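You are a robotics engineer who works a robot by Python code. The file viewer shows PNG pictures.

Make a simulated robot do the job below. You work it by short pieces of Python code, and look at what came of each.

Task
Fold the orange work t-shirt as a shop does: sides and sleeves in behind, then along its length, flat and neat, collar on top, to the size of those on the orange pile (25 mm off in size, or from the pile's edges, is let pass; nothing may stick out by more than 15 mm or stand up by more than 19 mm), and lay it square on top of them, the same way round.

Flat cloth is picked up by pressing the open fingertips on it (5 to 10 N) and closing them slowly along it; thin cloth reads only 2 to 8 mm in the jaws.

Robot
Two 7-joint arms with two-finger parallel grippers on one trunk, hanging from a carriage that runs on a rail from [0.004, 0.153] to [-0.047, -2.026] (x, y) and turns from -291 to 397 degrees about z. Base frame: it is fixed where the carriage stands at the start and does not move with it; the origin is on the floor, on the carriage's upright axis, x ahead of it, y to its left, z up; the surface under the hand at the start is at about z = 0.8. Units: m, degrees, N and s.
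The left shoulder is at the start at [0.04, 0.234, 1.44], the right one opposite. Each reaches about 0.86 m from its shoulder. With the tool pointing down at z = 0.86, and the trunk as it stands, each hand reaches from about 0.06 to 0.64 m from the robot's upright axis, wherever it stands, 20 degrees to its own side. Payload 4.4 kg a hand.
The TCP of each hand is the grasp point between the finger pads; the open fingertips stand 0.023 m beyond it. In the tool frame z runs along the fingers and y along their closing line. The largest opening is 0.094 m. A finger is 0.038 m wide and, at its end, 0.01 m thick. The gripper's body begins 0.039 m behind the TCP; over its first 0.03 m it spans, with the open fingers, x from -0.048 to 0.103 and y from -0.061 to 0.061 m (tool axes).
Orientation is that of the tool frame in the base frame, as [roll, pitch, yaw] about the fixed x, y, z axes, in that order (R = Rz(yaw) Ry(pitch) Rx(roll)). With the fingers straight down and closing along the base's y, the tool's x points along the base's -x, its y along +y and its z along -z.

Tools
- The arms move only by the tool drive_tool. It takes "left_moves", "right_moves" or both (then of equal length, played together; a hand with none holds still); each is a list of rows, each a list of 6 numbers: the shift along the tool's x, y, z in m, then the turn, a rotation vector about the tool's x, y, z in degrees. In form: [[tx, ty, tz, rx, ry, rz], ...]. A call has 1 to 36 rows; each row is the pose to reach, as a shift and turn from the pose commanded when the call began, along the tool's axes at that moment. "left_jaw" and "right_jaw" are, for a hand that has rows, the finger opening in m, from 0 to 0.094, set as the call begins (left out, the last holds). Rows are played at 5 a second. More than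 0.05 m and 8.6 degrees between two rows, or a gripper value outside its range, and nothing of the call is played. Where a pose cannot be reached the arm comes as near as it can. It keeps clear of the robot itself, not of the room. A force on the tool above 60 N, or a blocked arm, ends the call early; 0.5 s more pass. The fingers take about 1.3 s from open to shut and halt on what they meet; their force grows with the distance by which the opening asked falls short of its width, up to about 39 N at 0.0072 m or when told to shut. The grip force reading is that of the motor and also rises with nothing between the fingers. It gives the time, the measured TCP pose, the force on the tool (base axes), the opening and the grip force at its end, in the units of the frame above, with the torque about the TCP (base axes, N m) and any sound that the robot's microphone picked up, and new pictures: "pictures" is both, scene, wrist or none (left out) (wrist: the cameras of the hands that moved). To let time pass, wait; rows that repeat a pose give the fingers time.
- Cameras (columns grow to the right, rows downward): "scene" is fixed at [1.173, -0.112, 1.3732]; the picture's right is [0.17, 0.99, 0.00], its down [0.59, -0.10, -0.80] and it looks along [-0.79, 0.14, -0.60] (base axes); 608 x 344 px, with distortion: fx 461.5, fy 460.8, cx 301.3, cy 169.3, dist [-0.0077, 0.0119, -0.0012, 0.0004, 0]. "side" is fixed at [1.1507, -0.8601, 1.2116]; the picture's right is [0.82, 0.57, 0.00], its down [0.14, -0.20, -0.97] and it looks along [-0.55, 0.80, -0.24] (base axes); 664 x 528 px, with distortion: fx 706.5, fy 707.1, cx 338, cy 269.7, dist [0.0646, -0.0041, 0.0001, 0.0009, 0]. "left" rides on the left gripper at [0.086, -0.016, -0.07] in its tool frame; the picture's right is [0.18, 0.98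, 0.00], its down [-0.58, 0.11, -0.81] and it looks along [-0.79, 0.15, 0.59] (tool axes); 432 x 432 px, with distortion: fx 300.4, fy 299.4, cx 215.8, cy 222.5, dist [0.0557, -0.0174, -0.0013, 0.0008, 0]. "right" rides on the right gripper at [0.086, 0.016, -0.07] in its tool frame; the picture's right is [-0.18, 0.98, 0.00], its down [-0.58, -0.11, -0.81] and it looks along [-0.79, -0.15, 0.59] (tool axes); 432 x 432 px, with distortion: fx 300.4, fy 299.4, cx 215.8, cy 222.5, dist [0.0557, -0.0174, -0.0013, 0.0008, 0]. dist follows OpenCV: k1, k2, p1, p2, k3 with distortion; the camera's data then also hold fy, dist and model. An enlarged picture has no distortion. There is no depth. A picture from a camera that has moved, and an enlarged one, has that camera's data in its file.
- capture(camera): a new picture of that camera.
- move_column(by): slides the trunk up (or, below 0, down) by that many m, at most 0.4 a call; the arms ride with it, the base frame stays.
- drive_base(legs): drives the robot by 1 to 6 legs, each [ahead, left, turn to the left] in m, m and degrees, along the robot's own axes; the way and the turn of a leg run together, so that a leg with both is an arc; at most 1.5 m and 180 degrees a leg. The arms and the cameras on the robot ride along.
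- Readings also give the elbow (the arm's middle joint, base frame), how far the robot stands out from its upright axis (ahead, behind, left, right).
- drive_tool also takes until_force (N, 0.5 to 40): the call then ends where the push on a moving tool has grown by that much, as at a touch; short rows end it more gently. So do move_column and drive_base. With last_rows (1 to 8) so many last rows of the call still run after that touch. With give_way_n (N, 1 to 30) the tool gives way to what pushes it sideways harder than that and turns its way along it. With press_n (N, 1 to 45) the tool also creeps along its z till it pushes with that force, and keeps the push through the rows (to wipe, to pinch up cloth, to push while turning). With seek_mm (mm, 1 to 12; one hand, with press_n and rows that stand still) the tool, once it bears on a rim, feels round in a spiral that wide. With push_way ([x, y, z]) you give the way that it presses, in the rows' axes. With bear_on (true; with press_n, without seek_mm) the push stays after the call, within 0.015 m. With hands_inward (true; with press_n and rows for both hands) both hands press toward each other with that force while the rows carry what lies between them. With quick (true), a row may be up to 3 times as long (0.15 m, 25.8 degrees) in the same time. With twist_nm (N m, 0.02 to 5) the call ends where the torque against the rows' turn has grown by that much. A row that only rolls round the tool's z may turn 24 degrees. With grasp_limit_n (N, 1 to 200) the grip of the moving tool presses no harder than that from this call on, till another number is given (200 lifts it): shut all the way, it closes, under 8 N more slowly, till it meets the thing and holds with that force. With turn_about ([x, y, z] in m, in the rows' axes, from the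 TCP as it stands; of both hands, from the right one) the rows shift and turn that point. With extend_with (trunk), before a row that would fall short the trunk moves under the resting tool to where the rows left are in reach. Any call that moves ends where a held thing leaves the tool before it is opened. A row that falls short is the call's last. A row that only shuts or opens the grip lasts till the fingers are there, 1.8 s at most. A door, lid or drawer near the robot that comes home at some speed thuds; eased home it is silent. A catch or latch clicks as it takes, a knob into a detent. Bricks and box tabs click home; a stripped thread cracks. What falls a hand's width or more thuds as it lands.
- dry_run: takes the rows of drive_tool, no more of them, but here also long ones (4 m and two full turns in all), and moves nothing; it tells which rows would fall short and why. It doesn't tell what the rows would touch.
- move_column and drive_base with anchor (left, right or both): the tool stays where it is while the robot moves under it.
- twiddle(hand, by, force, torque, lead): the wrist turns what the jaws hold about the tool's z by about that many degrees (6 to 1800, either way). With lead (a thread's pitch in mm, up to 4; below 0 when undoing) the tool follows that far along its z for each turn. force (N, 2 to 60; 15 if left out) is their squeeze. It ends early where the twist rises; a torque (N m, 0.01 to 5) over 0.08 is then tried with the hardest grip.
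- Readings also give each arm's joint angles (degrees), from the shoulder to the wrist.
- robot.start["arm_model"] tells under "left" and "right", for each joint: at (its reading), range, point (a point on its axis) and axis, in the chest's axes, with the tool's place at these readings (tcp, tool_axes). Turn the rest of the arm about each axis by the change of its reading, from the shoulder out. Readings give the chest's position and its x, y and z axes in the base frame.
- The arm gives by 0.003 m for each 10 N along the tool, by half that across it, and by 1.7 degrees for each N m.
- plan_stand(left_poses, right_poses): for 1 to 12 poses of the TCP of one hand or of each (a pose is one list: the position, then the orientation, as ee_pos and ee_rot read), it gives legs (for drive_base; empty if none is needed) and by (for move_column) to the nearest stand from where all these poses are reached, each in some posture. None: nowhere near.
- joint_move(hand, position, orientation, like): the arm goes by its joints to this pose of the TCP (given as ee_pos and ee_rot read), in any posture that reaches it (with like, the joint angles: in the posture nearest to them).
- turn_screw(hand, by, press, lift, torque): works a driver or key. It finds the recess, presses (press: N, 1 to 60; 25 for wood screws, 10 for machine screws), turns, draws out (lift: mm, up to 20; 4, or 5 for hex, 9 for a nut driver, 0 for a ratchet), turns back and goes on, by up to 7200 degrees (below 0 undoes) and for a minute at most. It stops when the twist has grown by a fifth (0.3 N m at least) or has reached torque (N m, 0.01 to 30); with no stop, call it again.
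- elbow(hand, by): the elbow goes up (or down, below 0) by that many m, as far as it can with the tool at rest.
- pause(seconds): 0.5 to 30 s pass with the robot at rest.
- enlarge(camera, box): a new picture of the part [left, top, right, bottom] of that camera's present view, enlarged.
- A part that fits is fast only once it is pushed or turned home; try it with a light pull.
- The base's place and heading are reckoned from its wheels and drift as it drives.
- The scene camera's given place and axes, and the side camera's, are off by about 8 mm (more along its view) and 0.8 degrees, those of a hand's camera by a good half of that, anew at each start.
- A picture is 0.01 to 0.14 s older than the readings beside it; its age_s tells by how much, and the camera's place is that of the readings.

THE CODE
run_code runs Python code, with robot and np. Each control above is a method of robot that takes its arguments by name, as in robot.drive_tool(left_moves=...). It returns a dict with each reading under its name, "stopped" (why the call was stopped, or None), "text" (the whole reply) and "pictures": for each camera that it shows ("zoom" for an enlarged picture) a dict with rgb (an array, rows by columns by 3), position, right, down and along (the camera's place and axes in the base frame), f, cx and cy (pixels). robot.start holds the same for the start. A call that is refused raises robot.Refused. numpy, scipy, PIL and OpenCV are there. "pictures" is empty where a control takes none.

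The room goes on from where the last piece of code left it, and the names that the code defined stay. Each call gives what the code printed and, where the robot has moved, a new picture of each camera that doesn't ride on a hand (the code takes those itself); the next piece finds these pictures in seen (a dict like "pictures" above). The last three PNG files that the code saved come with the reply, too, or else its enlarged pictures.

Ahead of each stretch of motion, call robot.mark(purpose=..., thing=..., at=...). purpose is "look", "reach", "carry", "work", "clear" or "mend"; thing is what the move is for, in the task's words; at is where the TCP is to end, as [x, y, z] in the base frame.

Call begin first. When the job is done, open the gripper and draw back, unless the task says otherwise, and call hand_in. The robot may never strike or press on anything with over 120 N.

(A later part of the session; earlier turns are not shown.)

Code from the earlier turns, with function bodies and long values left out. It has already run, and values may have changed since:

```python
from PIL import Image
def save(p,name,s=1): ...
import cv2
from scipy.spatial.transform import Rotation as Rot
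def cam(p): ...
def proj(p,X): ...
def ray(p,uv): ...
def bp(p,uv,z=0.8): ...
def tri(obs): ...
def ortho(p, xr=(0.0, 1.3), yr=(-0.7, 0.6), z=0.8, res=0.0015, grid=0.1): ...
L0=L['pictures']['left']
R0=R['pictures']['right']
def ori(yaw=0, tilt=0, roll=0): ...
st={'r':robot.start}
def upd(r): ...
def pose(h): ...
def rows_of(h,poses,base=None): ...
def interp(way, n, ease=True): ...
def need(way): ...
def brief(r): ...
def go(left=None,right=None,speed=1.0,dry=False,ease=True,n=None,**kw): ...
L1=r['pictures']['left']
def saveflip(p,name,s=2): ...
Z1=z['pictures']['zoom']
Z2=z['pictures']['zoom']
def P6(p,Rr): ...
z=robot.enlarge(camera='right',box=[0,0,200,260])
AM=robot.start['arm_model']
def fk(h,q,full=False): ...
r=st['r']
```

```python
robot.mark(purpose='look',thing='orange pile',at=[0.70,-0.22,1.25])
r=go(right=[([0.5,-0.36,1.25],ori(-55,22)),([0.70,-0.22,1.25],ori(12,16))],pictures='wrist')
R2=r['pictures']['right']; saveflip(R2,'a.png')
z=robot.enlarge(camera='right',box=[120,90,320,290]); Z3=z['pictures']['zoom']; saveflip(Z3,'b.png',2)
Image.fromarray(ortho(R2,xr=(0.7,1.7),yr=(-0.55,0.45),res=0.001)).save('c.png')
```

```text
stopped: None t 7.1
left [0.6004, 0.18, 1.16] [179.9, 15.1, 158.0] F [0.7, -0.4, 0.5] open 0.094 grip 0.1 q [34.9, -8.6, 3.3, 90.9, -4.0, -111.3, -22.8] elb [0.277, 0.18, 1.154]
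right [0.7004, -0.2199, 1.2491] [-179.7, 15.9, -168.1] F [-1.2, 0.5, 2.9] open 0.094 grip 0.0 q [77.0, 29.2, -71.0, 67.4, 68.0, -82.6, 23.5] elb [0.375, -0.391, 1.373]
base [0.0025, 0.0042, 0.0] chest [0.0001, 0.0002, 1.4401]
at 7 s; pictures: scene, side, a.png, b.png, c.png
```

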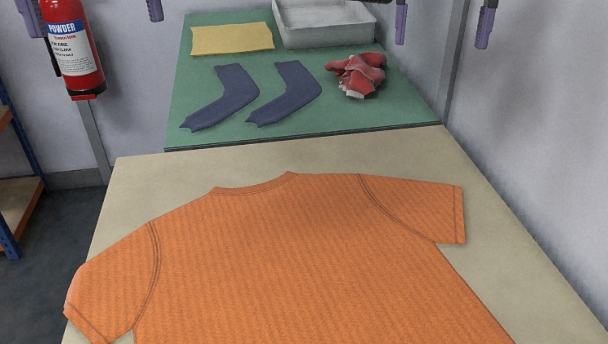

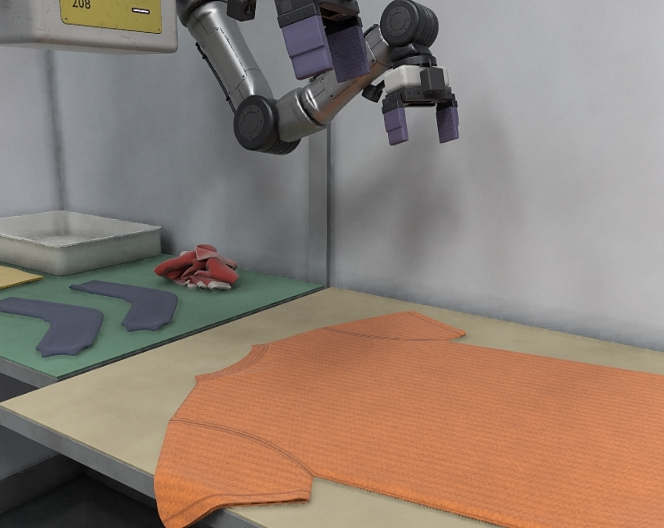

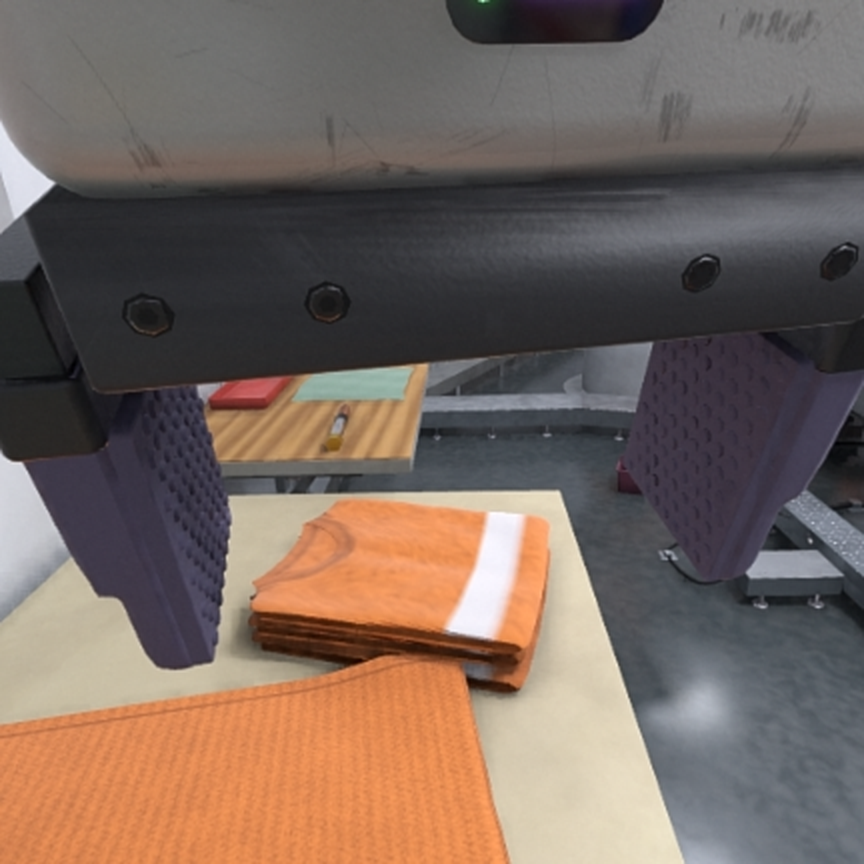

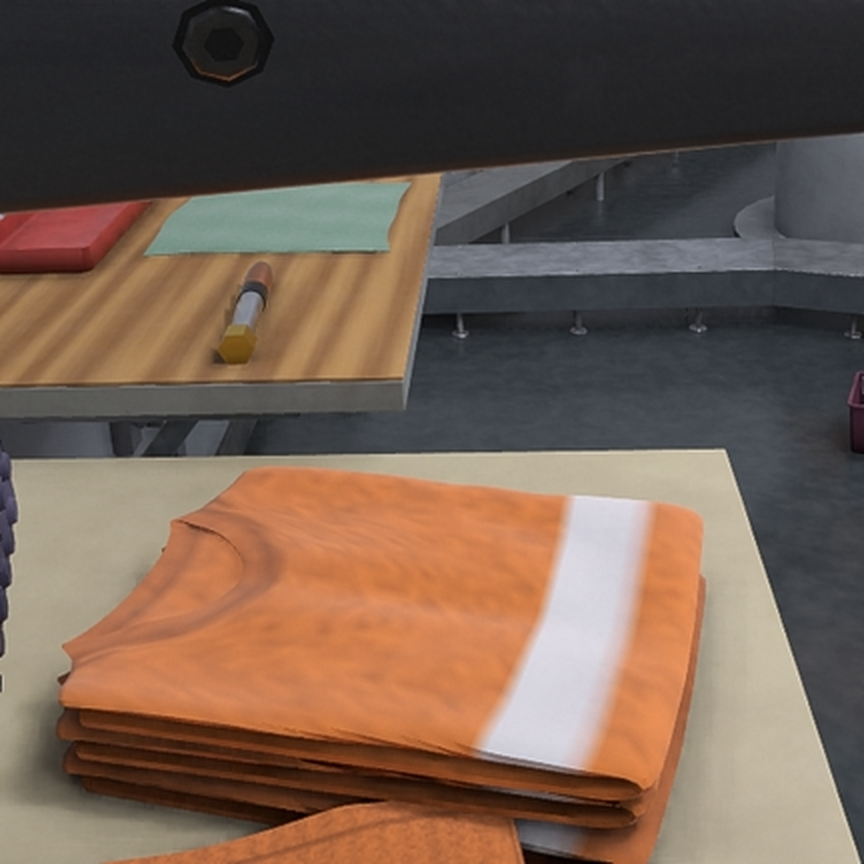

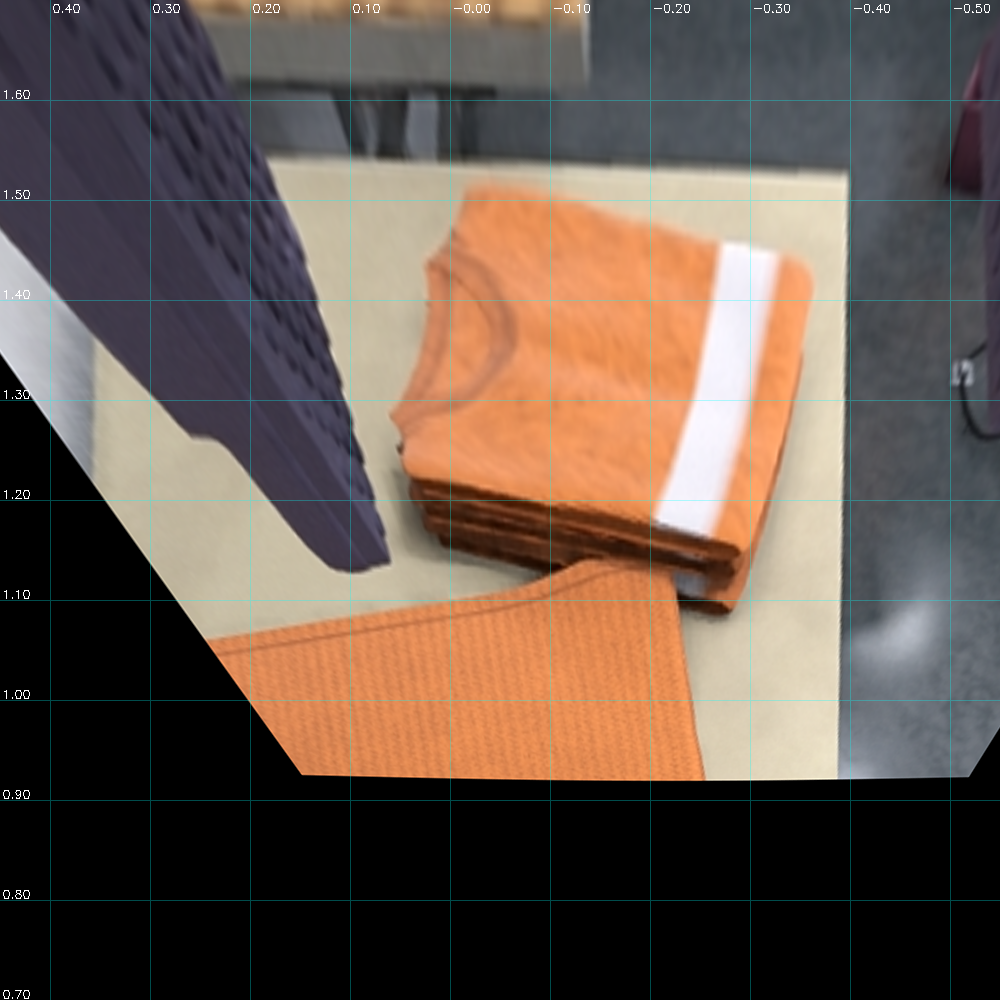

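```python
z=robot.enlarge(camera='right',box=[150,70,230,150]); Z4=z['pictures']['zoom']; saveflip(Z4,'a.png',2)
z=robot.enlarge(camera='right',box=[235,85,315,165]); Z5=z['pictures']['zoom']; saveflip(Z5,'b.png',2)
z=robot.enlarge(camera='right',box=[140,70,320,200]); Z6=z['pictures']['zoom']; saveflip(Z6,'c.png',2)
```

```text
at 7 s; pictures: a.png, b.png, c.png
```

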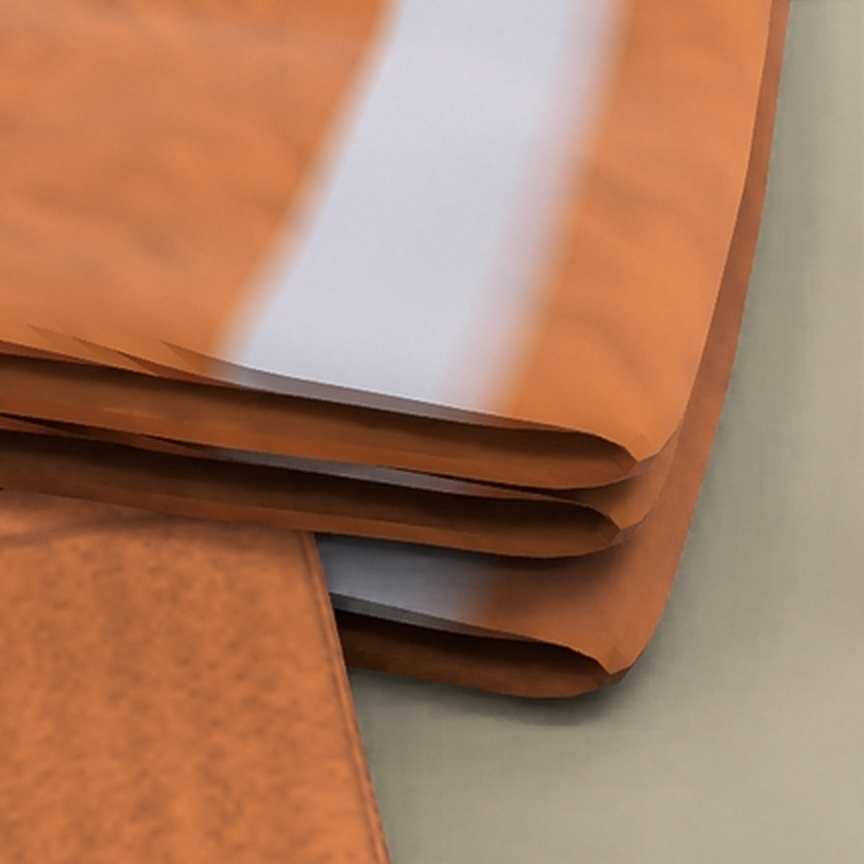

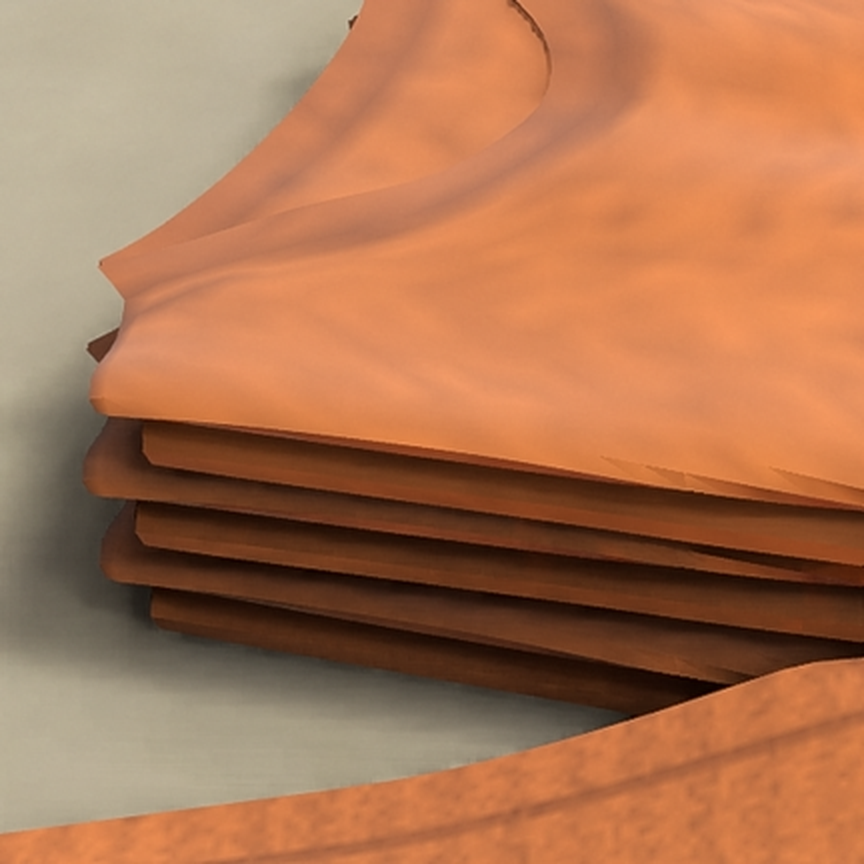

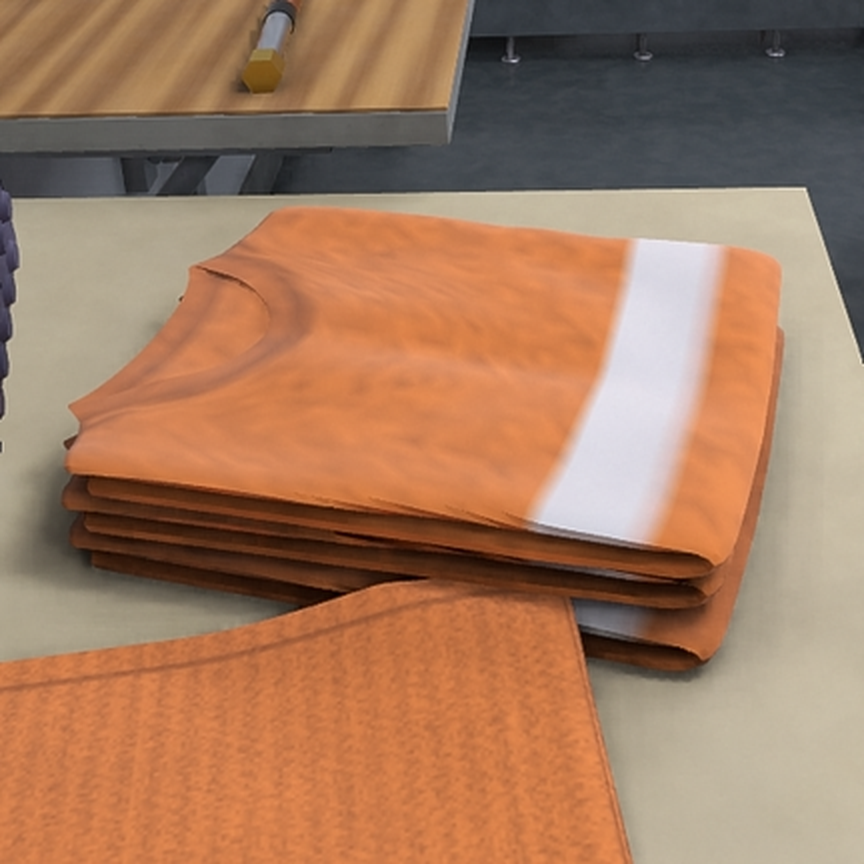

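```python
def uf(u,v,s=2): return np.array([431-((u+0.5)/s-0.5),431-((v+0.5)/s-0.5)])
PF={'ctipN':[(Z1,uf(166,427)),(Z6,uf(69,406))],'ctipF':[(Z1,uf(170,321)),(Z6,uf(190,268))],
'sFL':[(Z1,uf(609,283)),(Z6,uf(632,239))],'sFR':[(Z1,uf(688,284)),(Z6,uf(727,245))],'sNL':[(Z1,uf(722,470)),(Z6,uf(530,521))],
'tabFR':[(Z1,uf(661,264)),(Z6,uf(806,188))],'hemB':[(Z1,uf(247,560)),(Z6,uf(93,567))],'hemT':[(Z1,uf(265,486)),(Z6,uf(90,495))],
'wood':[(Z1,uf(321,190)),(Z3,uf(404,381))]}
for k,o in PF.items():
    X,e=tri(o);print(k,X.round(4),e)
def crop_grid(p,pts,half=20,s=6):
    tiles=[]
    for (u,v) in pts:
        im=Image.fromarray(p['rgb']).crop((u-half,v-half,u+half,v+half)).resize((2*half*s,2*half*s),Image.BICUBIC)
        a=np.array(im); c=int((half+0.5)*s); a[c,::4]=(0,255,255); a[::4,c]=(0,255,255); tiles.append(a)
    while len(tiles)%5: tiles.append(np.zeros_like(tiles[0]))
    return np.vstack([np.hstack(tiles[i:i+5]) for i in range(0,len(tiles),5)])
S1=seen['scene'];D1=seen['side']
Image.fromarray(crop_grid(S1,[(462,187),(465,243),(436,243),(135,329),(287,171),(216,187),(117,157),(444,125),(165,148),(192,56)])).save('a.png')
Image.fromarray(crop_grid(D1,[(410,311),(465,334),(458,339),(313,476),(311,501),(254,345),(195,377),(2,404),(330,287),(57,378)])).save('b.png')
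Image.fromarray(np.vstack([crop_grid(L0,[(283,19),(198,138),(158,123)]),crop_grid(R0,[(195,160),(170,178)])])).save('c.png')
```

```text
ctipN [1.2364 0.0417 0.8392] [array([-1.2, -3.3]), array([0.9, 3.4])]
ctipF [1.3811 0.0107 0.837 ] [array([-1.2, -3.5]), array([1.1, 3.4])]
sFL [ 1.3682 -0.2633  0.8571] [array([-1.4, -3.6]), array([1.4, 3.8])]
sFR [ 1.3706 -0.3198  0.852 ] [array([-2. , -4.8]), array([2. , 5.2])]
sNL [ 1.1196 -0.2038  0.8586] [array([-2.5, -4.9]), array([1.9, 5.8])]
tabFR [ 1.5412 -0.397   0.7997] [array([-1.9, -4.6]), array([1.9, 4.8])]
hemB [1.1631 0.0136 0.7997] [array([-2.3, -5.5]), array([1.5, 5.9])]
hemT [1.1622 0.0083 0.8417] [array([-1.6, -4.1]), array([1.1, 4.3])]
wood [ 1.5776 -0.1393  0.8514] [array([-1.5, -4.3]), array([1.3, 3.8])]
at 7 s; pictures: a.png, b.png, c.png
```

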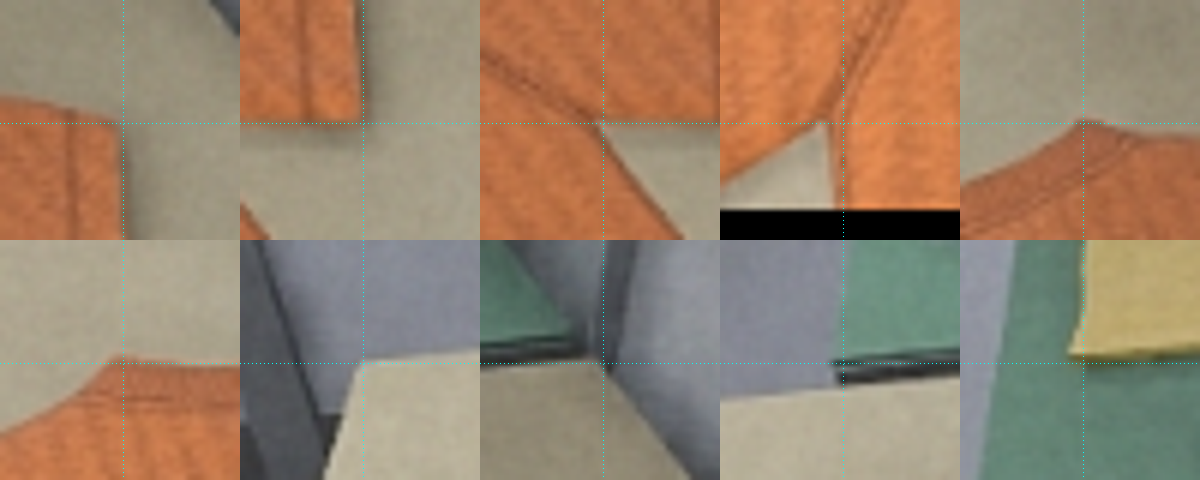

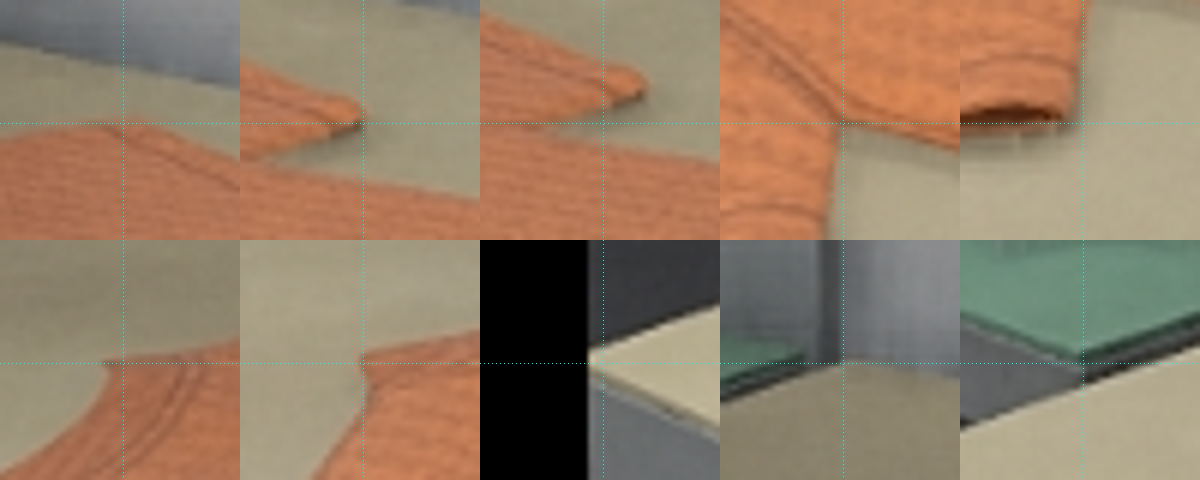

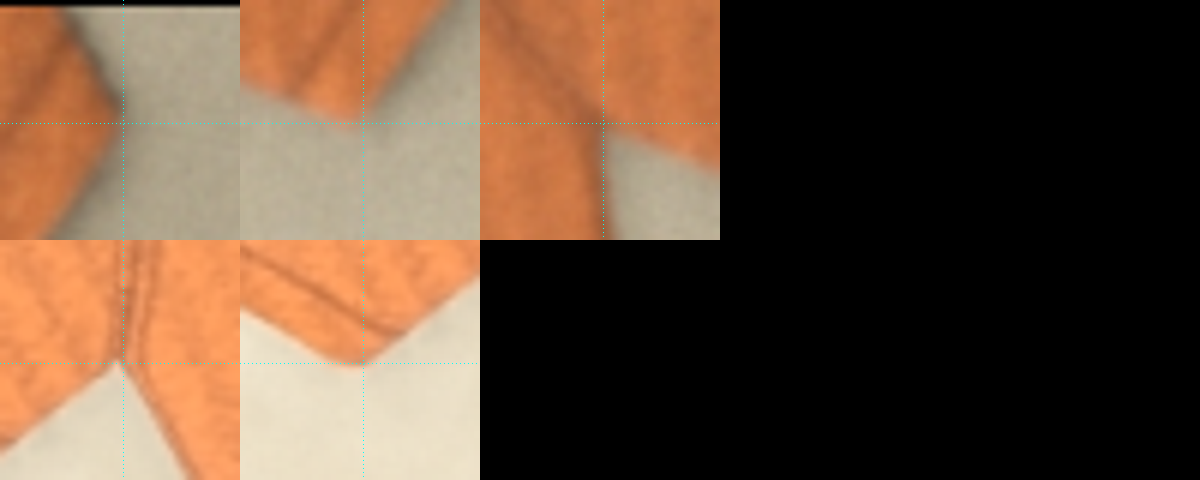

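```python
from scipy.optimize import least_squares
CAL={k:np.zeros(6) for k in('scene','side','left','right')}
def corr(p,name,cal=None):
    c=(cal or CAL)[name]; Rm=np.array([p['right'],p['down'],p['along']],float)
    U,_,Vt=np.linalg.svd(Rm);Rm=U@Vt
    R2_=Rot.from_rotvec(c[3:]).as_matrix()@Rm
    q=dict(p);q['position']=np.array(p['position'])+Rm.T@c[:3];q['right'],q['down'],q['along']=R2_
    return q
OBS={ # name:(z prior or None, sigma,[(pic,cam,uv,sig)])
'slvTop+':(0.005,0.002,[(S1,'scene',(461.5,187),.7),(D1,'side',(412,310.3),1.5),(L0,'left',(282.5,18.5),.7)]),
'slvLow+':(0.005,0.002,[(S1,'scene',(465,243),.7),(D1,'side',(465.3,333),1),(L0,'left',(196.5,138.3),.7)]),
'pit+':(0.005,0.002,[(S1,'scene',(435.3,243),.7),(L0,'left',(158,123.3),.7)]),
'pit-':(0.005,0.002,[(S1,'scene',(132.3,328.3),.7),(D1,'side',(312.3,476),1),(R0,'right',(194.5,159.5),.7)]),
'slvLow-':(0.005,0.002,[(D1,'side',(309,500),1.5),(R0,'right',(169,178.4),1)]),
'ctip+':(0.004,0.002,[(S1,'scene',(287,170.5),.7),(D1,'side',(250.7,345),.7)]),
'ctip-':(0.004,0.002,[(S1,'scene',(215,186),.7),(D1,'side',(194.7,375.7),.7)]),
'tabNR':(0,0.0003,[(S1,'scene',(116.5,157),.7),(D1,'side',(-1,403.5),1)]),
'tabNL':(0,0.0003,[(S1,'scene',(443,124.3),1),(D1,'side',(330,287),1.5)]),
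'greenNR':(None,0,[(S1,'scene',(164,147.7),.7),(D1,'side',(56.7,377),.7)]),
}
for k,o in PF.items():
    OBS[k]=(0 if k=='tabFR' else (0.002 if k=='hemB' else None),0.0003 if k=='tabFR' else 0.002,[(o[0][0],'left',o[0][1],2.5 if k[0]=='s' else 1),(o[1][0],'right',o[1][1],2.5 if k[0]=='s' else 1)])
def edgepts(p,a,b,n=8,w=5):
    g=cv2.GaussianBlur(p['rgb'].astype(np.float32),(0,0),0.7);a=np.array(a,float);b=np.array(b,float);d=(b-a)/np.linalg.norm(b-a);nn=np.array([-d[1],d[0]]);out=[]
    s=np.arange(-w,w+.01,0.1)
    for t in np.linspace(0,1,n):
        c=a+(b-a)*t; prof=0
        for k in(-2,-1,0,1,2):
            P=(c+d*k+s[:,None]*nn).astype(np.float32); prof=prof+cv2.remap(g,P[None,:,0],P[None,:,1],cv2.INTER_CUBIC)[0]
        gr=np.linalg.norm(prof[8:]-prof[:-8],axis=1); out.append(c+nn*s[4+np.argmax(gr)])
    return np.array(out)
EDG=[(S1,'scene',edgepts(S1,(114,165),(88,255)),'R'),(D1,'side',edgepts(D1,(10,408),(148,472),w=3),'R'),(R0,'right',edgepts(R0,(36,6),(60,48)),'R'),(R0,'right',edgepts(R0,(126,165),(170,248)),'R'),
(R2,'right',edgepts(R2,uf(565,500),uf(675,850)),'R'),(S1,'scene',edgepts(S1,(122,157),(158,153),w=3),'N'),(D1,'side',edgepts(D1,(8,400),(45,387),w=3),'N'),(R2,'right',edgepts(R2,uf(240,494),uf(550,490),w=3),'F'),(Z2,'left',edgepts(Z2,uf(200,473),uf(590,460),w=3),'F')]
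ZT=[0.8,0.004]
KNOWN=[]
def BA(verbose=True):
    names=list(OBS);X0=[tri([(p,np.array(uv,float)) for p,c,uv,s in OBS[n][2]])[0] for n in names]
    def unpack(x): return {k:x[6*i:6*i+6] for i,k in enumerate(CAL)},x[24],x[25:29],x[29:].reshape(-1,3)
    def res(x):
        cal,zt,tb,X=unpack(x);r=[]
        for k in cal:
            f=1 if k in('scene','side') else 0.55
            r+=list(cal[k][:3]/(np.array([.005,.005,.009])*f))+list(cal[k][3:]/(np.radians(0.55)*f))
        r.append((zt-ZT[0])/ZT[1]); r.append((tb[0]+0.0234)/0.01)
        for n,Xi in zip(names,X):
            z,s,obs=OBS[n]
            if z is not None: r.append((Xi[2]-zt-z)/s)
            for p,c,uv,sg in obs: r+=list((proj(corr(p,c,cal),Xi)[0]-uv)/sg)
        for p,c,uv,Xk,sg in KNOWN: r+=list((proj(corr(p,c,cal),Xk)[0]-uv)/sg)
        ca,sa=np.cos(tb[0]),np.sin(tb[0])
        for p,c,uv,e in EDG:
            Q=bp(corr(p,c,cal),uv,zt);u=Q[:,0]*ca+Q[:,1]*sa;v=-Q[:,0]*sa+Q[:,1]*ca
            r+=list({'R':v-tb[1],'N':u-tb[2],'F':u-tb[3]}[e]/(0.006 if e=='F' else 0.003))
        return np.array(r)
    x0=np.r_[np.zeros(24),0.8,-0.023,-0.37,0.29,1.55,np.ravel(X0)]
    s=least_squares(res,x0,loss='soft_l1',x_scale=0.01);cal,zt,tb,X=unpack(s.x)
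    C=np.linalg.inv(s.jac.T@s.jac);sd=np.sqrt(np.diag(C))
    CAL.update(cal)
    if verbose:
        print('cost',s.cost,len(s.fun),'zt',zt,sd[24],'table',tb)
        for k in cal: print(k,(cal[k][:3]*1e3).round(1),np.degrees(cal[k][3:]).round(2))
        for i,n in enumerate(names): print(n,X[i].round(4),(sd[29+3*i:32+3*i]*1e3).round(1))
    return dict(zip(names,X))
PT=BA()
```

```text
cost 10.574102964097623 191 zt 0.7952705691348833 0.003563279833678782 table [-0.01988778 -0.37188692  0.26355958  1.55975443]
scene [ 1.1 -4.   4. ] [-0.49  0.17 -1.  ]
side [-0.5  1.6 -1. ] [-0.04 -0.1   0.58]
left [-0.5 -0.7 -2.5] [-0.19  0.04 -0.37]
right [0.9 3.1 1.3] [0.19 0.05 0.18]
slvTop+ [0.5152 0.3196 0.8011] [3.2 2.8 4.1]
slvLow+ [0.6601 0.258  0.8013] [3.1 2.7 3.6]
pit+ [0.6484 0.209  0.7995] [3.1 2.6 3.6]
pit- [ 0.7262 -0.2888  0.7988] [3.5 2.8 3.5]
slvLow- [ 0.7531 -0.3321  0.8004] [3.7 3.3 3.6]
ctip+ [ 0.3885 -0.01    0.799 ] [4.4 3.1 3.9]
ctip- [ 0.4113 -0.1613  0.7991] [4.4 3.1 3.8]
tabNR [ 0.2583 -0.3756  0.7953] [6.3 3.8 3.6]
tabNL [0.2698 0.3921 0.7953] [6.4 5.3 3.6]
greenNR [ 0.2365 -0.2735  0.7935] [6.1 3.7 4.1]
ctipN [1.2416 0.0413 0.8371] [6.6 3.2 4. ]
ctipF [1.3866 0.0098 0.8352] [8.1 3.5 4.3]
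sFL [ 1.3729 -0.2657  0.8552] [11.5  4.9  6.1]
sFR [ 1.3761 -0.3229  0.8494] [11.7  5.4  6.1]
sNL [ 1.124  -0.2058  0.8558] [6.8 3.6 4.7]
tabFR [ 1.5508 -0.4019  0.7953] [9.9 5.  3.6]
hemB [1.1687 0.0133 0.7967] [5.9 3.1 3.8]
hemT [1.167  0.0078 0.8393] [5.8 3.  3.8]
wood [ 1.5829 -0.1412  0.8502] [11.   4.1  4.8]
at 7 s; pictures: none, as the robot has not moved
```

```python
Z6c=corr(Z6,'right')
im=ortho(Z6c,xr=(1.05,1.5),yr=(-0.38,0.10),z=0.847,res=0.0005,grid=0.05);Image.fromarray(im).save('a.png')
for nm,uv,z in [('nearL',uf(68,470),0.843),('nearR',uf(722,565),0.843),('farL',uf(275,210),0.843),('farR',uf(780,262),0.843),('botNR',uf(712,657),0.803),('midNR',uf(716,596),0.823)]:
    print(nm,bp(Z6c,uv,z).round(4))
a=ortho(corr(S1,'scene'),xr=(0.15,1.25),yr=(-0.5,0.45),z=0.8,res=0.0011)
b=ortho(corr(L1,'left'),xr=(0.15,1.25),yr=(-0.5,0.45),z=0.8,res=0.0011)
c=ortho(corr(R2,'right'),xr=(0.15,1.25),yr=(-0.5,0.45),z=0.8,res=0.0011)
d=ortho(corr(D1,'side'),xr=(0.15,1.25),yr=(-0.5,0.45),z=0.8,res=0.0011)
m=a.copy();i=int((1.25-0.76)/0.0011);m[:i]=d[:i];j=int((1.25-0.93)/0.0011);m[:j]=c[:j];k=int((0.45-0.1)/0.0011);m[:i,:k]=b[:i,:k]
Image.fromarray(m).save('b.png')
print('hem+',bp(corr(L1,'left'),uf(247,578),0.8))
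```

```text
nearL [[1.1816 0.0226 0.843 ]]
nearR [[ 1.1094 -0.2892  0.843 ]]
farL [[ 1.4467 -0.034   0.843 ]]
farR [[ 1.3653 -0.3533  0.843 ]]
botNR [[ 1.0979 -0.284   0.803 ]]
midNR [[ 1.1127 -0.2872  0.823 ]]
hem+ [[1.05969982 0.26826558 0.8       ]]
at 7 s; pictures: a.png, b.png
```

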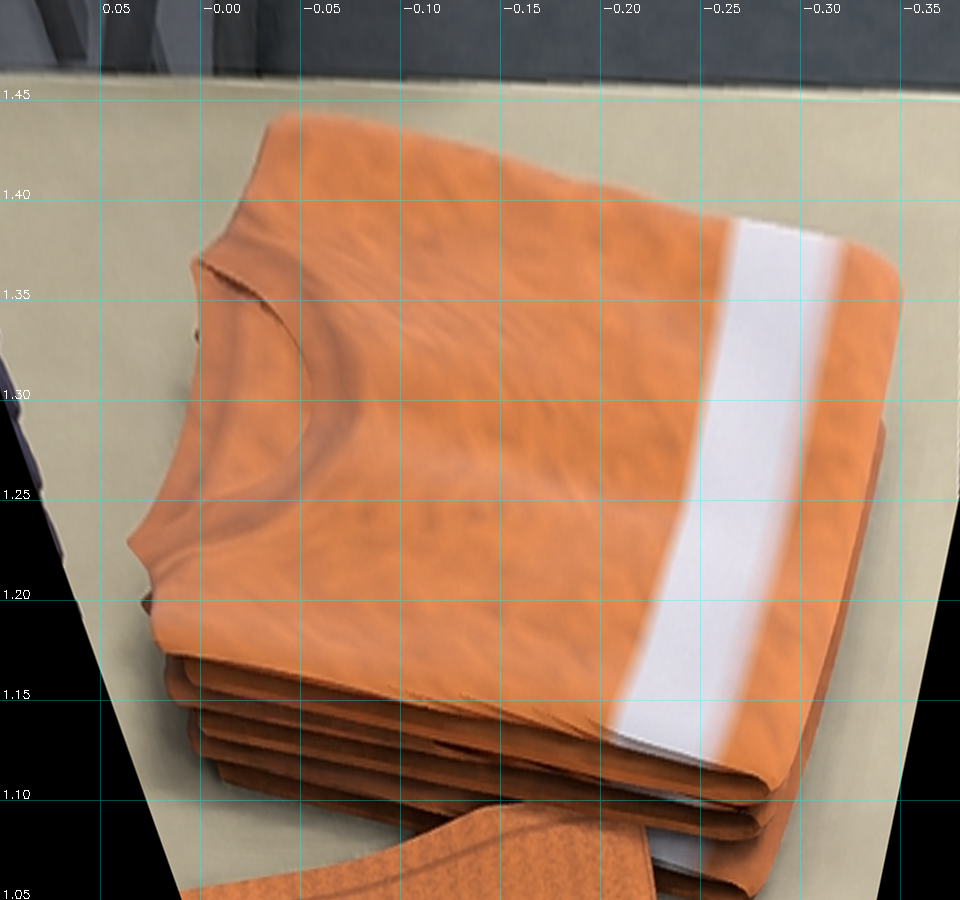

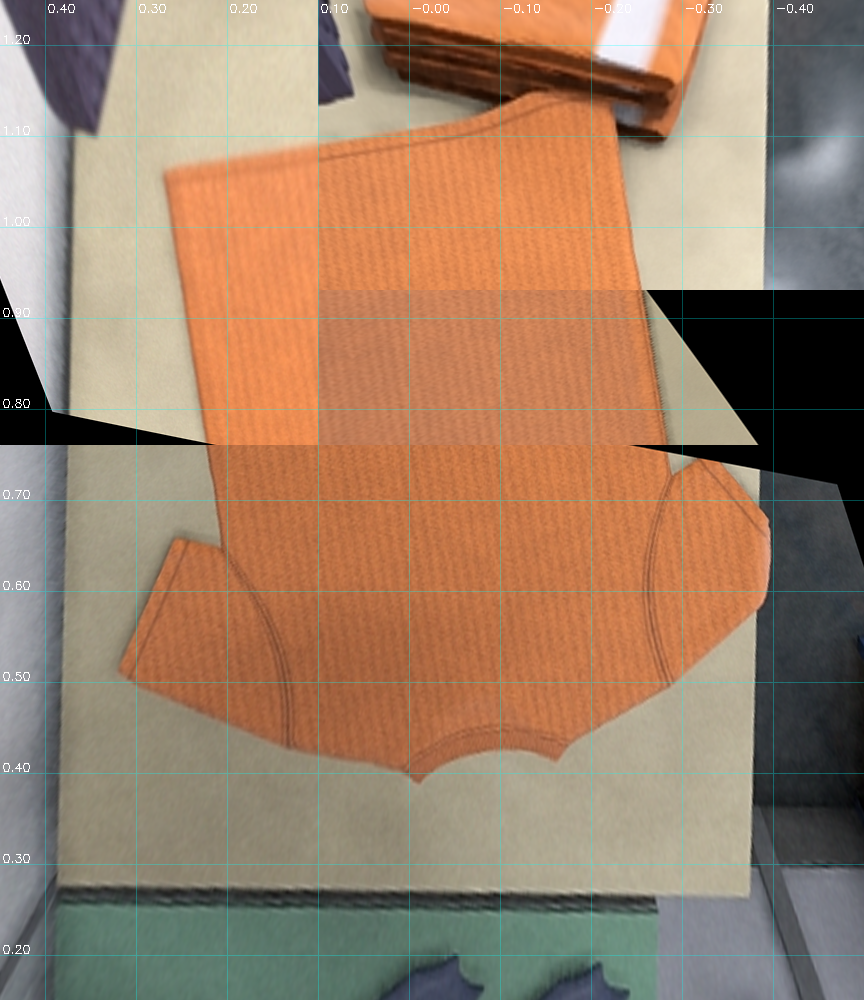

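```python
O=np.array([0.400,-0.0857]);TH=8.88
def sh(u,v,z,O_=None,th=None):
    O_=O if O_ is None else O_; t=np.radians(TH if th is None else th)
    return np.array([O_[0]+u*np.cos(t)-v*np.sin(t),O_[1]+u*np.sin(t)+v*np.cos(t),z])
def mask_orange(im):
    a=im.astype(np.float32);return ((a[...,0]-a[...,2])>55)&((a[...,0]-a[...,1])>35)
Sc=corr(S1,'scene')
mk=mask_orange(ortho(Sc,xr=(0.3,0.8),yr=(-0.45,0.4),z=0.799,res=0.001,grid=0))
for v in (-.3,-.25,-.21,-.19,-.17,-.1375,-.1,0,.1,.1375,.17,.19,.21,.25,.3,.35):
    for u in np.arange(-0.03,0.3,0.001):
        p=sh(u,v,0)
        if mk[int(round((0.8-p[0])/0.001)),int(round((0.4-p[1])/0.001))]: print(v,round(u,3),end=' | ');break
print()
c,v=ray(corr(D1,'side'),[(45,47),(175,53),(0,43)])
for vi in v: print('chest',c+vi*((0.09-c[0])/vi[0]))
gl=sh(0.054+0.026,0.19-0.010,0.87);gr=sh(0.054+0.026,-0.19+0.010,0.87);print(gl,gr)
go(left=[(gl,ori(77))],right=[(gr,ori(-59))],dry=True)
go(left=[(gl,ori(-103))],right=[(gr,ori(-59))],dry=True)
```

```text
-0.3 0.117 | -0.25 0.084 | -0.21 0.061 | -0.19 0.053 | -0.17 0.046 | -0.1375 0.033 | -0.1 0.019 | 0 0.022 | 0.1 0.019 | 0.1375 0.033 | 0.17 0.045 | 0.19 0.051 | 0.21 0.061 | 0.25 0.083 | 0.3 0.113 | 0.35 0.144 | 
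chest [ 0.09       -0.14560218  1.27658241]
chest [0.09       0.12750967 1.28347596]
chest [ 0.09       -0.21944064  1.27720471]
[0.45125531 0.10449173 0.87      ] [ 0.5068269  -0.25119324  0.87      ]
16 every row is in reach
13 every row is in reach
at 7 s; pictures: scene, side
```

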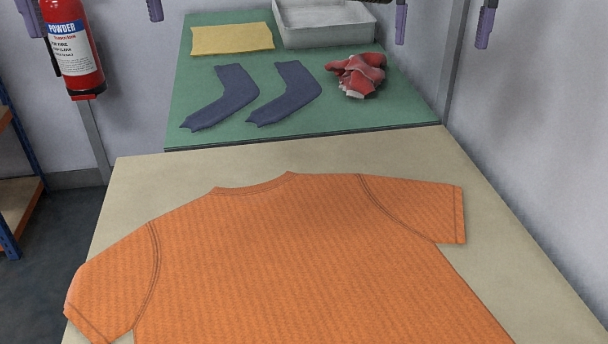

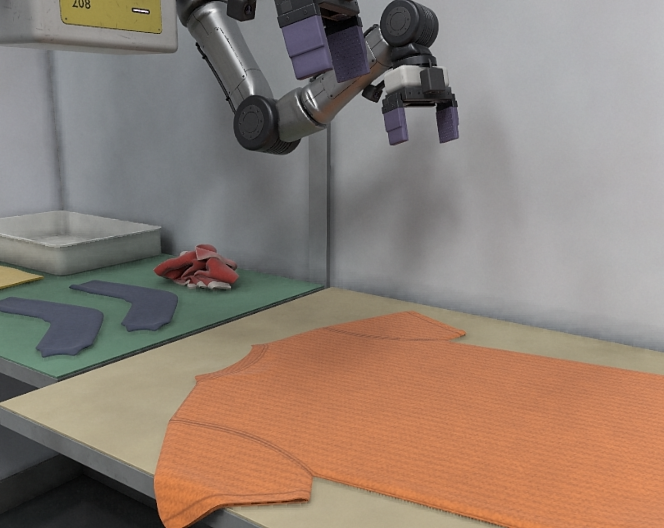

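```python
def railx(y): return 0.004+(y-0.153)*(0.051/2.179)
def chest_now():
    r=st['r'];c=np.array(r['chest position']);A=np.array(r['chest axes'])
    return c,Rot.from_euler('z',np.arctan2(A[0][1],A[0][0]))
def emu(stand,left,right,verbose=True):
    yc,H,zs=stand;c1=np.array([railx(yc),yc,zs]);R1_=Rot.from_euler('z',H,degrees=True);c0,R0_=chest_now()
    T=R0_*R1_.inv();f=lambda w:[(c0+T.apply(np.array(p,float)-c1),T*Rr) for p,Rr in w]
    args={h+'_moves':rows_of(h,f(w)) for h,w in(('left',left),('right',right)) if w}
    t=robot.dry_run(**args)['text']
    if verbose: print(stand,t)
    return t
for zs in (1.08,1.15):
  for H in (-55,-65):
    for yc in (-0.2,-0.27):
        emu((yc,H,zs),[([0.7,-0.225,0.9],ori(0)),([0.885,-0.225,0.82],ori(0))],[([0.39,-0.5,0.9],ori(0)),([0.39,-0.365,0.82],ori(0))])
```

```text
(-0.2, -55, 1.08) every row is in reach
(-0.27, -55, 1.08) every row is in reach
(-0.2, -65, 1.08) right hand would fall short: row 2 (row 2: joint 2 at its end (1 is at the shoulder); short by 0.043 m and 0.0 degrees; no clear posture reaches the last pose from here; it does with the tool turned by [6.0, 14.0, 0.0] degrees about the base axes; with extend_with the robot looks for a place from which the rows are in reach)
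(-0.27, -65, 1.08) right hand would fall short: row 2 (row 2: joint 2 at its end (1 is at the shoulder); short by 0.13 m and 0.0 degrees; no clear posture reaches the last pose from here; with extend_with the robot looks for a place from which the rows are in reach)
(-0.2, -55, 1.15) left hand would fall short: row 2 (row 2: the arm is stretched; short by 0.004 m and 0.0 degrees; the last pose is in reach with the trunk moved by -0.05 m; with extend_with the robot looks for a place from which the rows are in reach)
(-0.27, -55, 1.15) every row is in reach
(-0.2, -65, 1.15) right hand would fall short: row 2 (row 2: joint 2 at its end (1 is at the shoulder); short by 0.043 m and 0.0 degrees; no clear posture reaches the last pose from here; with extend_with the robot looks for a place from which the rows are in reach)
(-0.27, -65, 1.15) right hand would fall short: row 2 (row 2: joint 2 at its end (1 is at the shoulder); short by 0.129 m and 0.0 degrees; no clear posture reaches the last pose from here; with extend_with the robot looks for a place from which the rows are in reach)
at 7 s; pictures: scene, side
```

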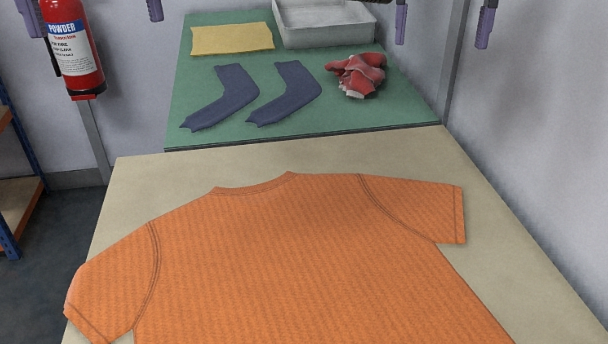

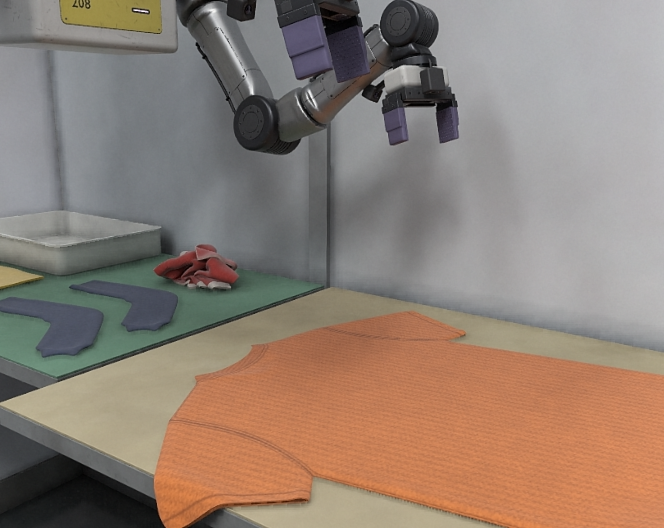

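```python
def short(t): return t[:150]
for H in (-45,-50):
  for zs in (1.08,1.13):
    for yc in (-0.30,-0.35):
        print('pinch',(yc,H,zs),short(emu((yc,H,zs),[([0.7,-0.225,0.9],ori(0)),([0.885,-0.225,0.82],ori(0))],[([0.39,-0.5,0.9],ori(0)),([0.39,-0.365,0.82],ori(0))],False)))
yS=-0.08
for H in (-45,-50):
  for zs in (1.1,):
    for yc in (-0.05,0.0,0.05,0.1):
      for tl in (25,40):
        print('end',(yc,H,zs),tl,short(emu((yc,H,zs),[([0.7,yS-0.045,0.9],ori(0)),([0.885,yS-0.045,0.835],ori(0,tl))],[([0.39,yS-0.2,1.0],ori(0)),([0.39,yS-0.05,0.98],ori(0)),([0.39,yS+0.04,0.92],ori(0)),([0.39,yS+0.09,0.835],ori(0))],False)))
```

```text
pinch (-0.3, -45, 1.08) left hand would fall short: row 2 (row 2: the arm is stretched; short by 0.005 m and 0.0 degrees; the last pose is in reach with the trunk moved by -0
pinch (-0.35, -45, 1.08) left hand would fall short: row 2 (row 2: the arm is stretched; short by 0.004 m and 0.0 degrees; the last pose is in reach with the trunk moved by -0
pinch (-0.3, -45, 1.13) left hand would fall short: row 2 (row 2: the arm is stretched; short by 0.014 m and 0.0 degrees; the last pose is in reach with the trunk moved by -0
pinch (-0.35, -45, 1.13) left hand would fall short: row 2 (row 2: the arm is stretched; short by 0.012 m and 0.0 degrees; the last pose is in reach with the trunk moved by -0
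pinch (-0.3, -50, 1.08) every row is in reach
pinch (-0.35, -50, 1.08) right hand would fall short: row 2 (row 2: joint 2 at its end (1 is at the shoulder); short by 0.053 m and 0.0 degrees; no clear posture reaches the l
pinch (-0.3, -50, 1.13) every row is in reach
pinch (-0.35, -50, 1.13) right hand would fall short: row 2 (row 2: joint 2 at its end (1 is at the shoulder); short by 0.048 m and 0.0 degrees; no clear posture reaches the l
Traceback (most recent call last):
  File "code17", line 12, in <module>
    print('end',(yc,H,zs),tl,short(emu((yc,H,zs),[([0.7,yS-0.045,0.9],ori(0)),([0.885,yS-0.045,0.835],ori(0,tl))],[([0.39,yS-0.2,1.0],ori(0)),([0.39,yS-0.05,0.98],ori(0)),([0.39,yS+0.04,0.92],ori(0)),([0.39,yS+0.09,0.835],ori(0))],False)))
                                   ~~~^^^^^^^^^^^^^^^^^^^^^^^^^^^^^^^^^^^^^^^^^^^^^^^^^^^^^^^^^^^^^^^^^^^^^^^^^^^^^^^^^^^^^^^^^^^^^^^^^^^^^^^^^^^^^^^^^^^^^^^^^^^^^^^^^^^^^^^^^^^^^^^^^^^^^^^^^^^^^^^^^^^^^^^^^^^^^^^^^^^^^^^^^^^^^^^^^^^^^^^
  File "code16", line 10, in emu
    t=robot.dry_run(**args)['text']
      ~~~~~~~~~~~~~^^^^^^^^
Refused: give rows for one hand, or as many for the one as for the other
at 7 s; pictures: scene, side
```

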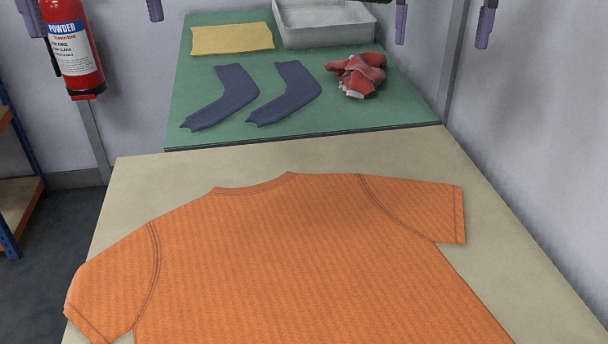

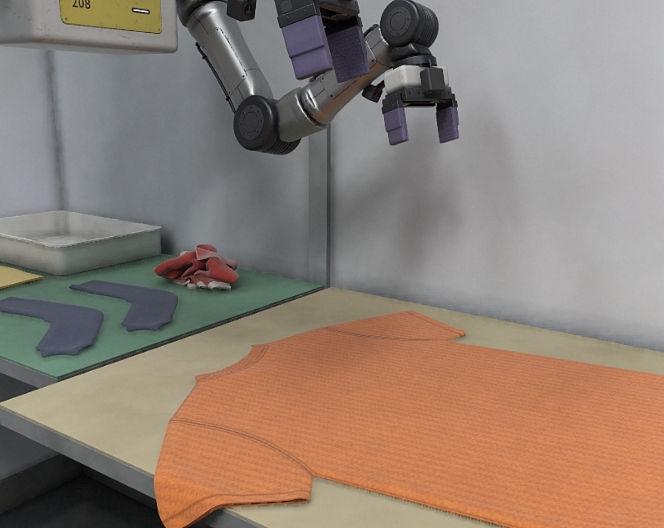

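```python
yS=-0.08
for H in (-50,):
  for zs in (1.1,1.16):
    for yc in (-0.05,0.0,0.05,0.1):
      for tl in (25,40):
        print('end',(yc,H,zs),tl,short(emu((yc,H,zs),[([0.7,yS-0.045,0.9],ori(0))]+[([0.885,yS-0.045,0.835],ori(0,tl))]*3,[([0.39,yS-0.2,1.0],ori(0)),([0.39,yS-0.05,0.98],ori(0)),([0.39,yS+0.04,0.92],ori(0)),([0.39,yS+0.09,0.835],ori(0))],False)))
```

```text
end (-0.05, -50, 1.1) 25 right hand would fall short: row 3, 4 (row 3: joint 2 at its end (1 is at the shoulder); short by 0.08 m and 0.0 degrees; no clear posture reaches the
end (-0.05, -50, 1.1) 40 right hand would fall short: row 3, 4 (row 3: joint 2 at its end (1 is at the shoulder); short by 0.08 m and 0.0 degrees; no clear posture reaches the
end (0.0, -50, 1.1) 25 right hand would fall short: row 3, 4 (row 3: the arm would meet the other arm; short by 0.105 m and 0.0 degrees; no clear posture reaches the last po
end (0.0, -50, 1.1) 40 right hand would fall short: row 3, 4 (row 3: the arm would meet the other arm; short by 0.107 m and 0.0 degrees; no clear posture reaches the last po
end (0.05, -50, 1.1) 25 right hand would fall short: row 3, 4 (row 3: the arm would meet the other arm; short by 0.059 m and 0.0 degrees; no clear posture reaches the last po
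end (0.05, -50, 1.1) 40 right hand would fall short: row 3, 4 (row 3: the arm would meet the other arm; short by 0.104 m and 0.0 degrees; no clear posture reaches the last po
end (0.1, -50, 1.1) 25 left hand would fall short: row 2, 3, 4 (row 2: the arm is stretched; short by 0.011 m and 1.0 degrees; the last pose is in reach with the trunk moved
end (0.1, -50, 1.1) 40 right hand would fall short: row 3, 4 (row 3: the arm would meet the other arm; short by 0.027 m and 0.0 degrees; the last pose is in reach with the t
end (-0.05, -50, 1.16) 25 right hand would fall short: row 3, 4 (row 3: joint 2 at its end (1 is at the shoulder); short by 0.08 m and 0.0 degrees; no clear posture reaches the
end (-0.05, -50, 1.16) 40 right hand would fall short: row 3, 4 (row 3: joint 2 at its end (1 is at the shoulder); short by 0.08 m and 0.0 degrees; no clear posture reaches the
end (0.0, -50, 1.16) 25 right hand would fall short: row 3, 4 (row 3: the arm would meet the other arm; short by 0.087 m and 0.0 degrees; no clear posture reaches the last po
end (0.0, -50, 1.16) 40 right hand would fall short: row 3, 4 (row 3: the arm would meet the other arm; short by 0.107 m and 0.0 degrees; no clear posture reaches the last po
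end (0.05, -50, 1.16) 25 right hand would fall short: row 4 (row 4: the arm would meet the other arm; short by 0.082 m and 0.0 degrees; no clear posture reaches the last pose 
end (0.05, -50, 1.16) 40 right hand would fall short: row 3, 4 (row 3: the arm would meet the other arm; short by 0.087 m and 0.0 degrees; no clear posture reaches the last po
end (0.1, -50, 1.16) 25 left hand would fall short: row 2, 3, 4 (row 2: the arm is stretched; short by 0.031 m and 4.0 degrees; the last pose is in reach with the trunk moved
end (0.1, -50, 1.16) 40 every row is in reach
at 7 s; pictures: scene, side
```

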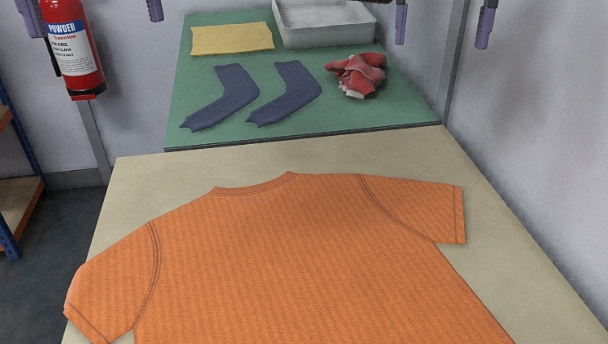

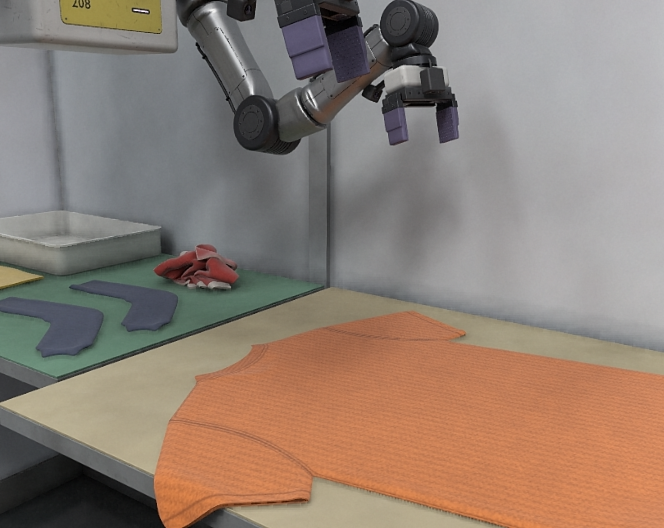

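```python
gl=sh(0.052+0.026,0.19-0.010,0.865);gr=sh(0.053+0.026,-0.19+0.010,0.865)
t=go(left=[(gl,ori(77))],right=[(gr,ori(121))],dry=True)
if 'every row' in t['text']:
    robot.mark(purpose='reach',thing='orange work t-shirt (both shoulders)',at=[float(x) for x in gl])
    r=go(left=[(gl,ori(77))],right=[(gr,ori(121))],left_jaw=0.04,right_jaw=0.04,pictures='wrist')
    L3=r['pictures']['left'];R3=r['pictures']['right']
    Image.fromarray(np.hstack([L3['rgb'][::-1,::-1],R3['rgb'][::-1,::-1]])).save('a.png')
    a=ortho(corr(L3,'left'),xr=(0.35,0.6),yr=(0.0,0.25),z=0.8,res=0.0005,grid=0.05);b=ortho(corr(R3,'right'),xr=(0.38,0.63),yr=(-0.35,-0.1),z=0.8,res=0.0005,grid=0.05)
    Image.fromarray(np.hstack([a[:500,:500],b[:500,:500]])).save('b.png')
```

```text
17 every row is in reach
stopped: stopped in row 1 (left hand): the arm was blocked; the commanded pose is now the measured one t 8.9
left [0.6003, 0.1789, 1.1591] [179.5, 15.0, 158.0] F [0.5, -0.6, 2.3] open 0.094 grip 0.0 q [41.2, 18.5, -29.8, 90.8, 33.9, -103.0, 9.4] elb [0.298, 0.338, 1.187]
right [0.6999, -0.22, 1.249] [-179.6, 16.0, -168.2] F [0.0, 1.5, 2.8] open 0.094 grip 0.1 q [77.0, 29.3, -71.0, 67.6, 67.9, -82.6, 23.8] elb [0.375, -0.392, 1.373]
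base [0.0025, 0.0042, 0.0] chest [-0.0, -0.0, 1.4396]
at 9 s; pictures: scene, side, a.png, b.png
```

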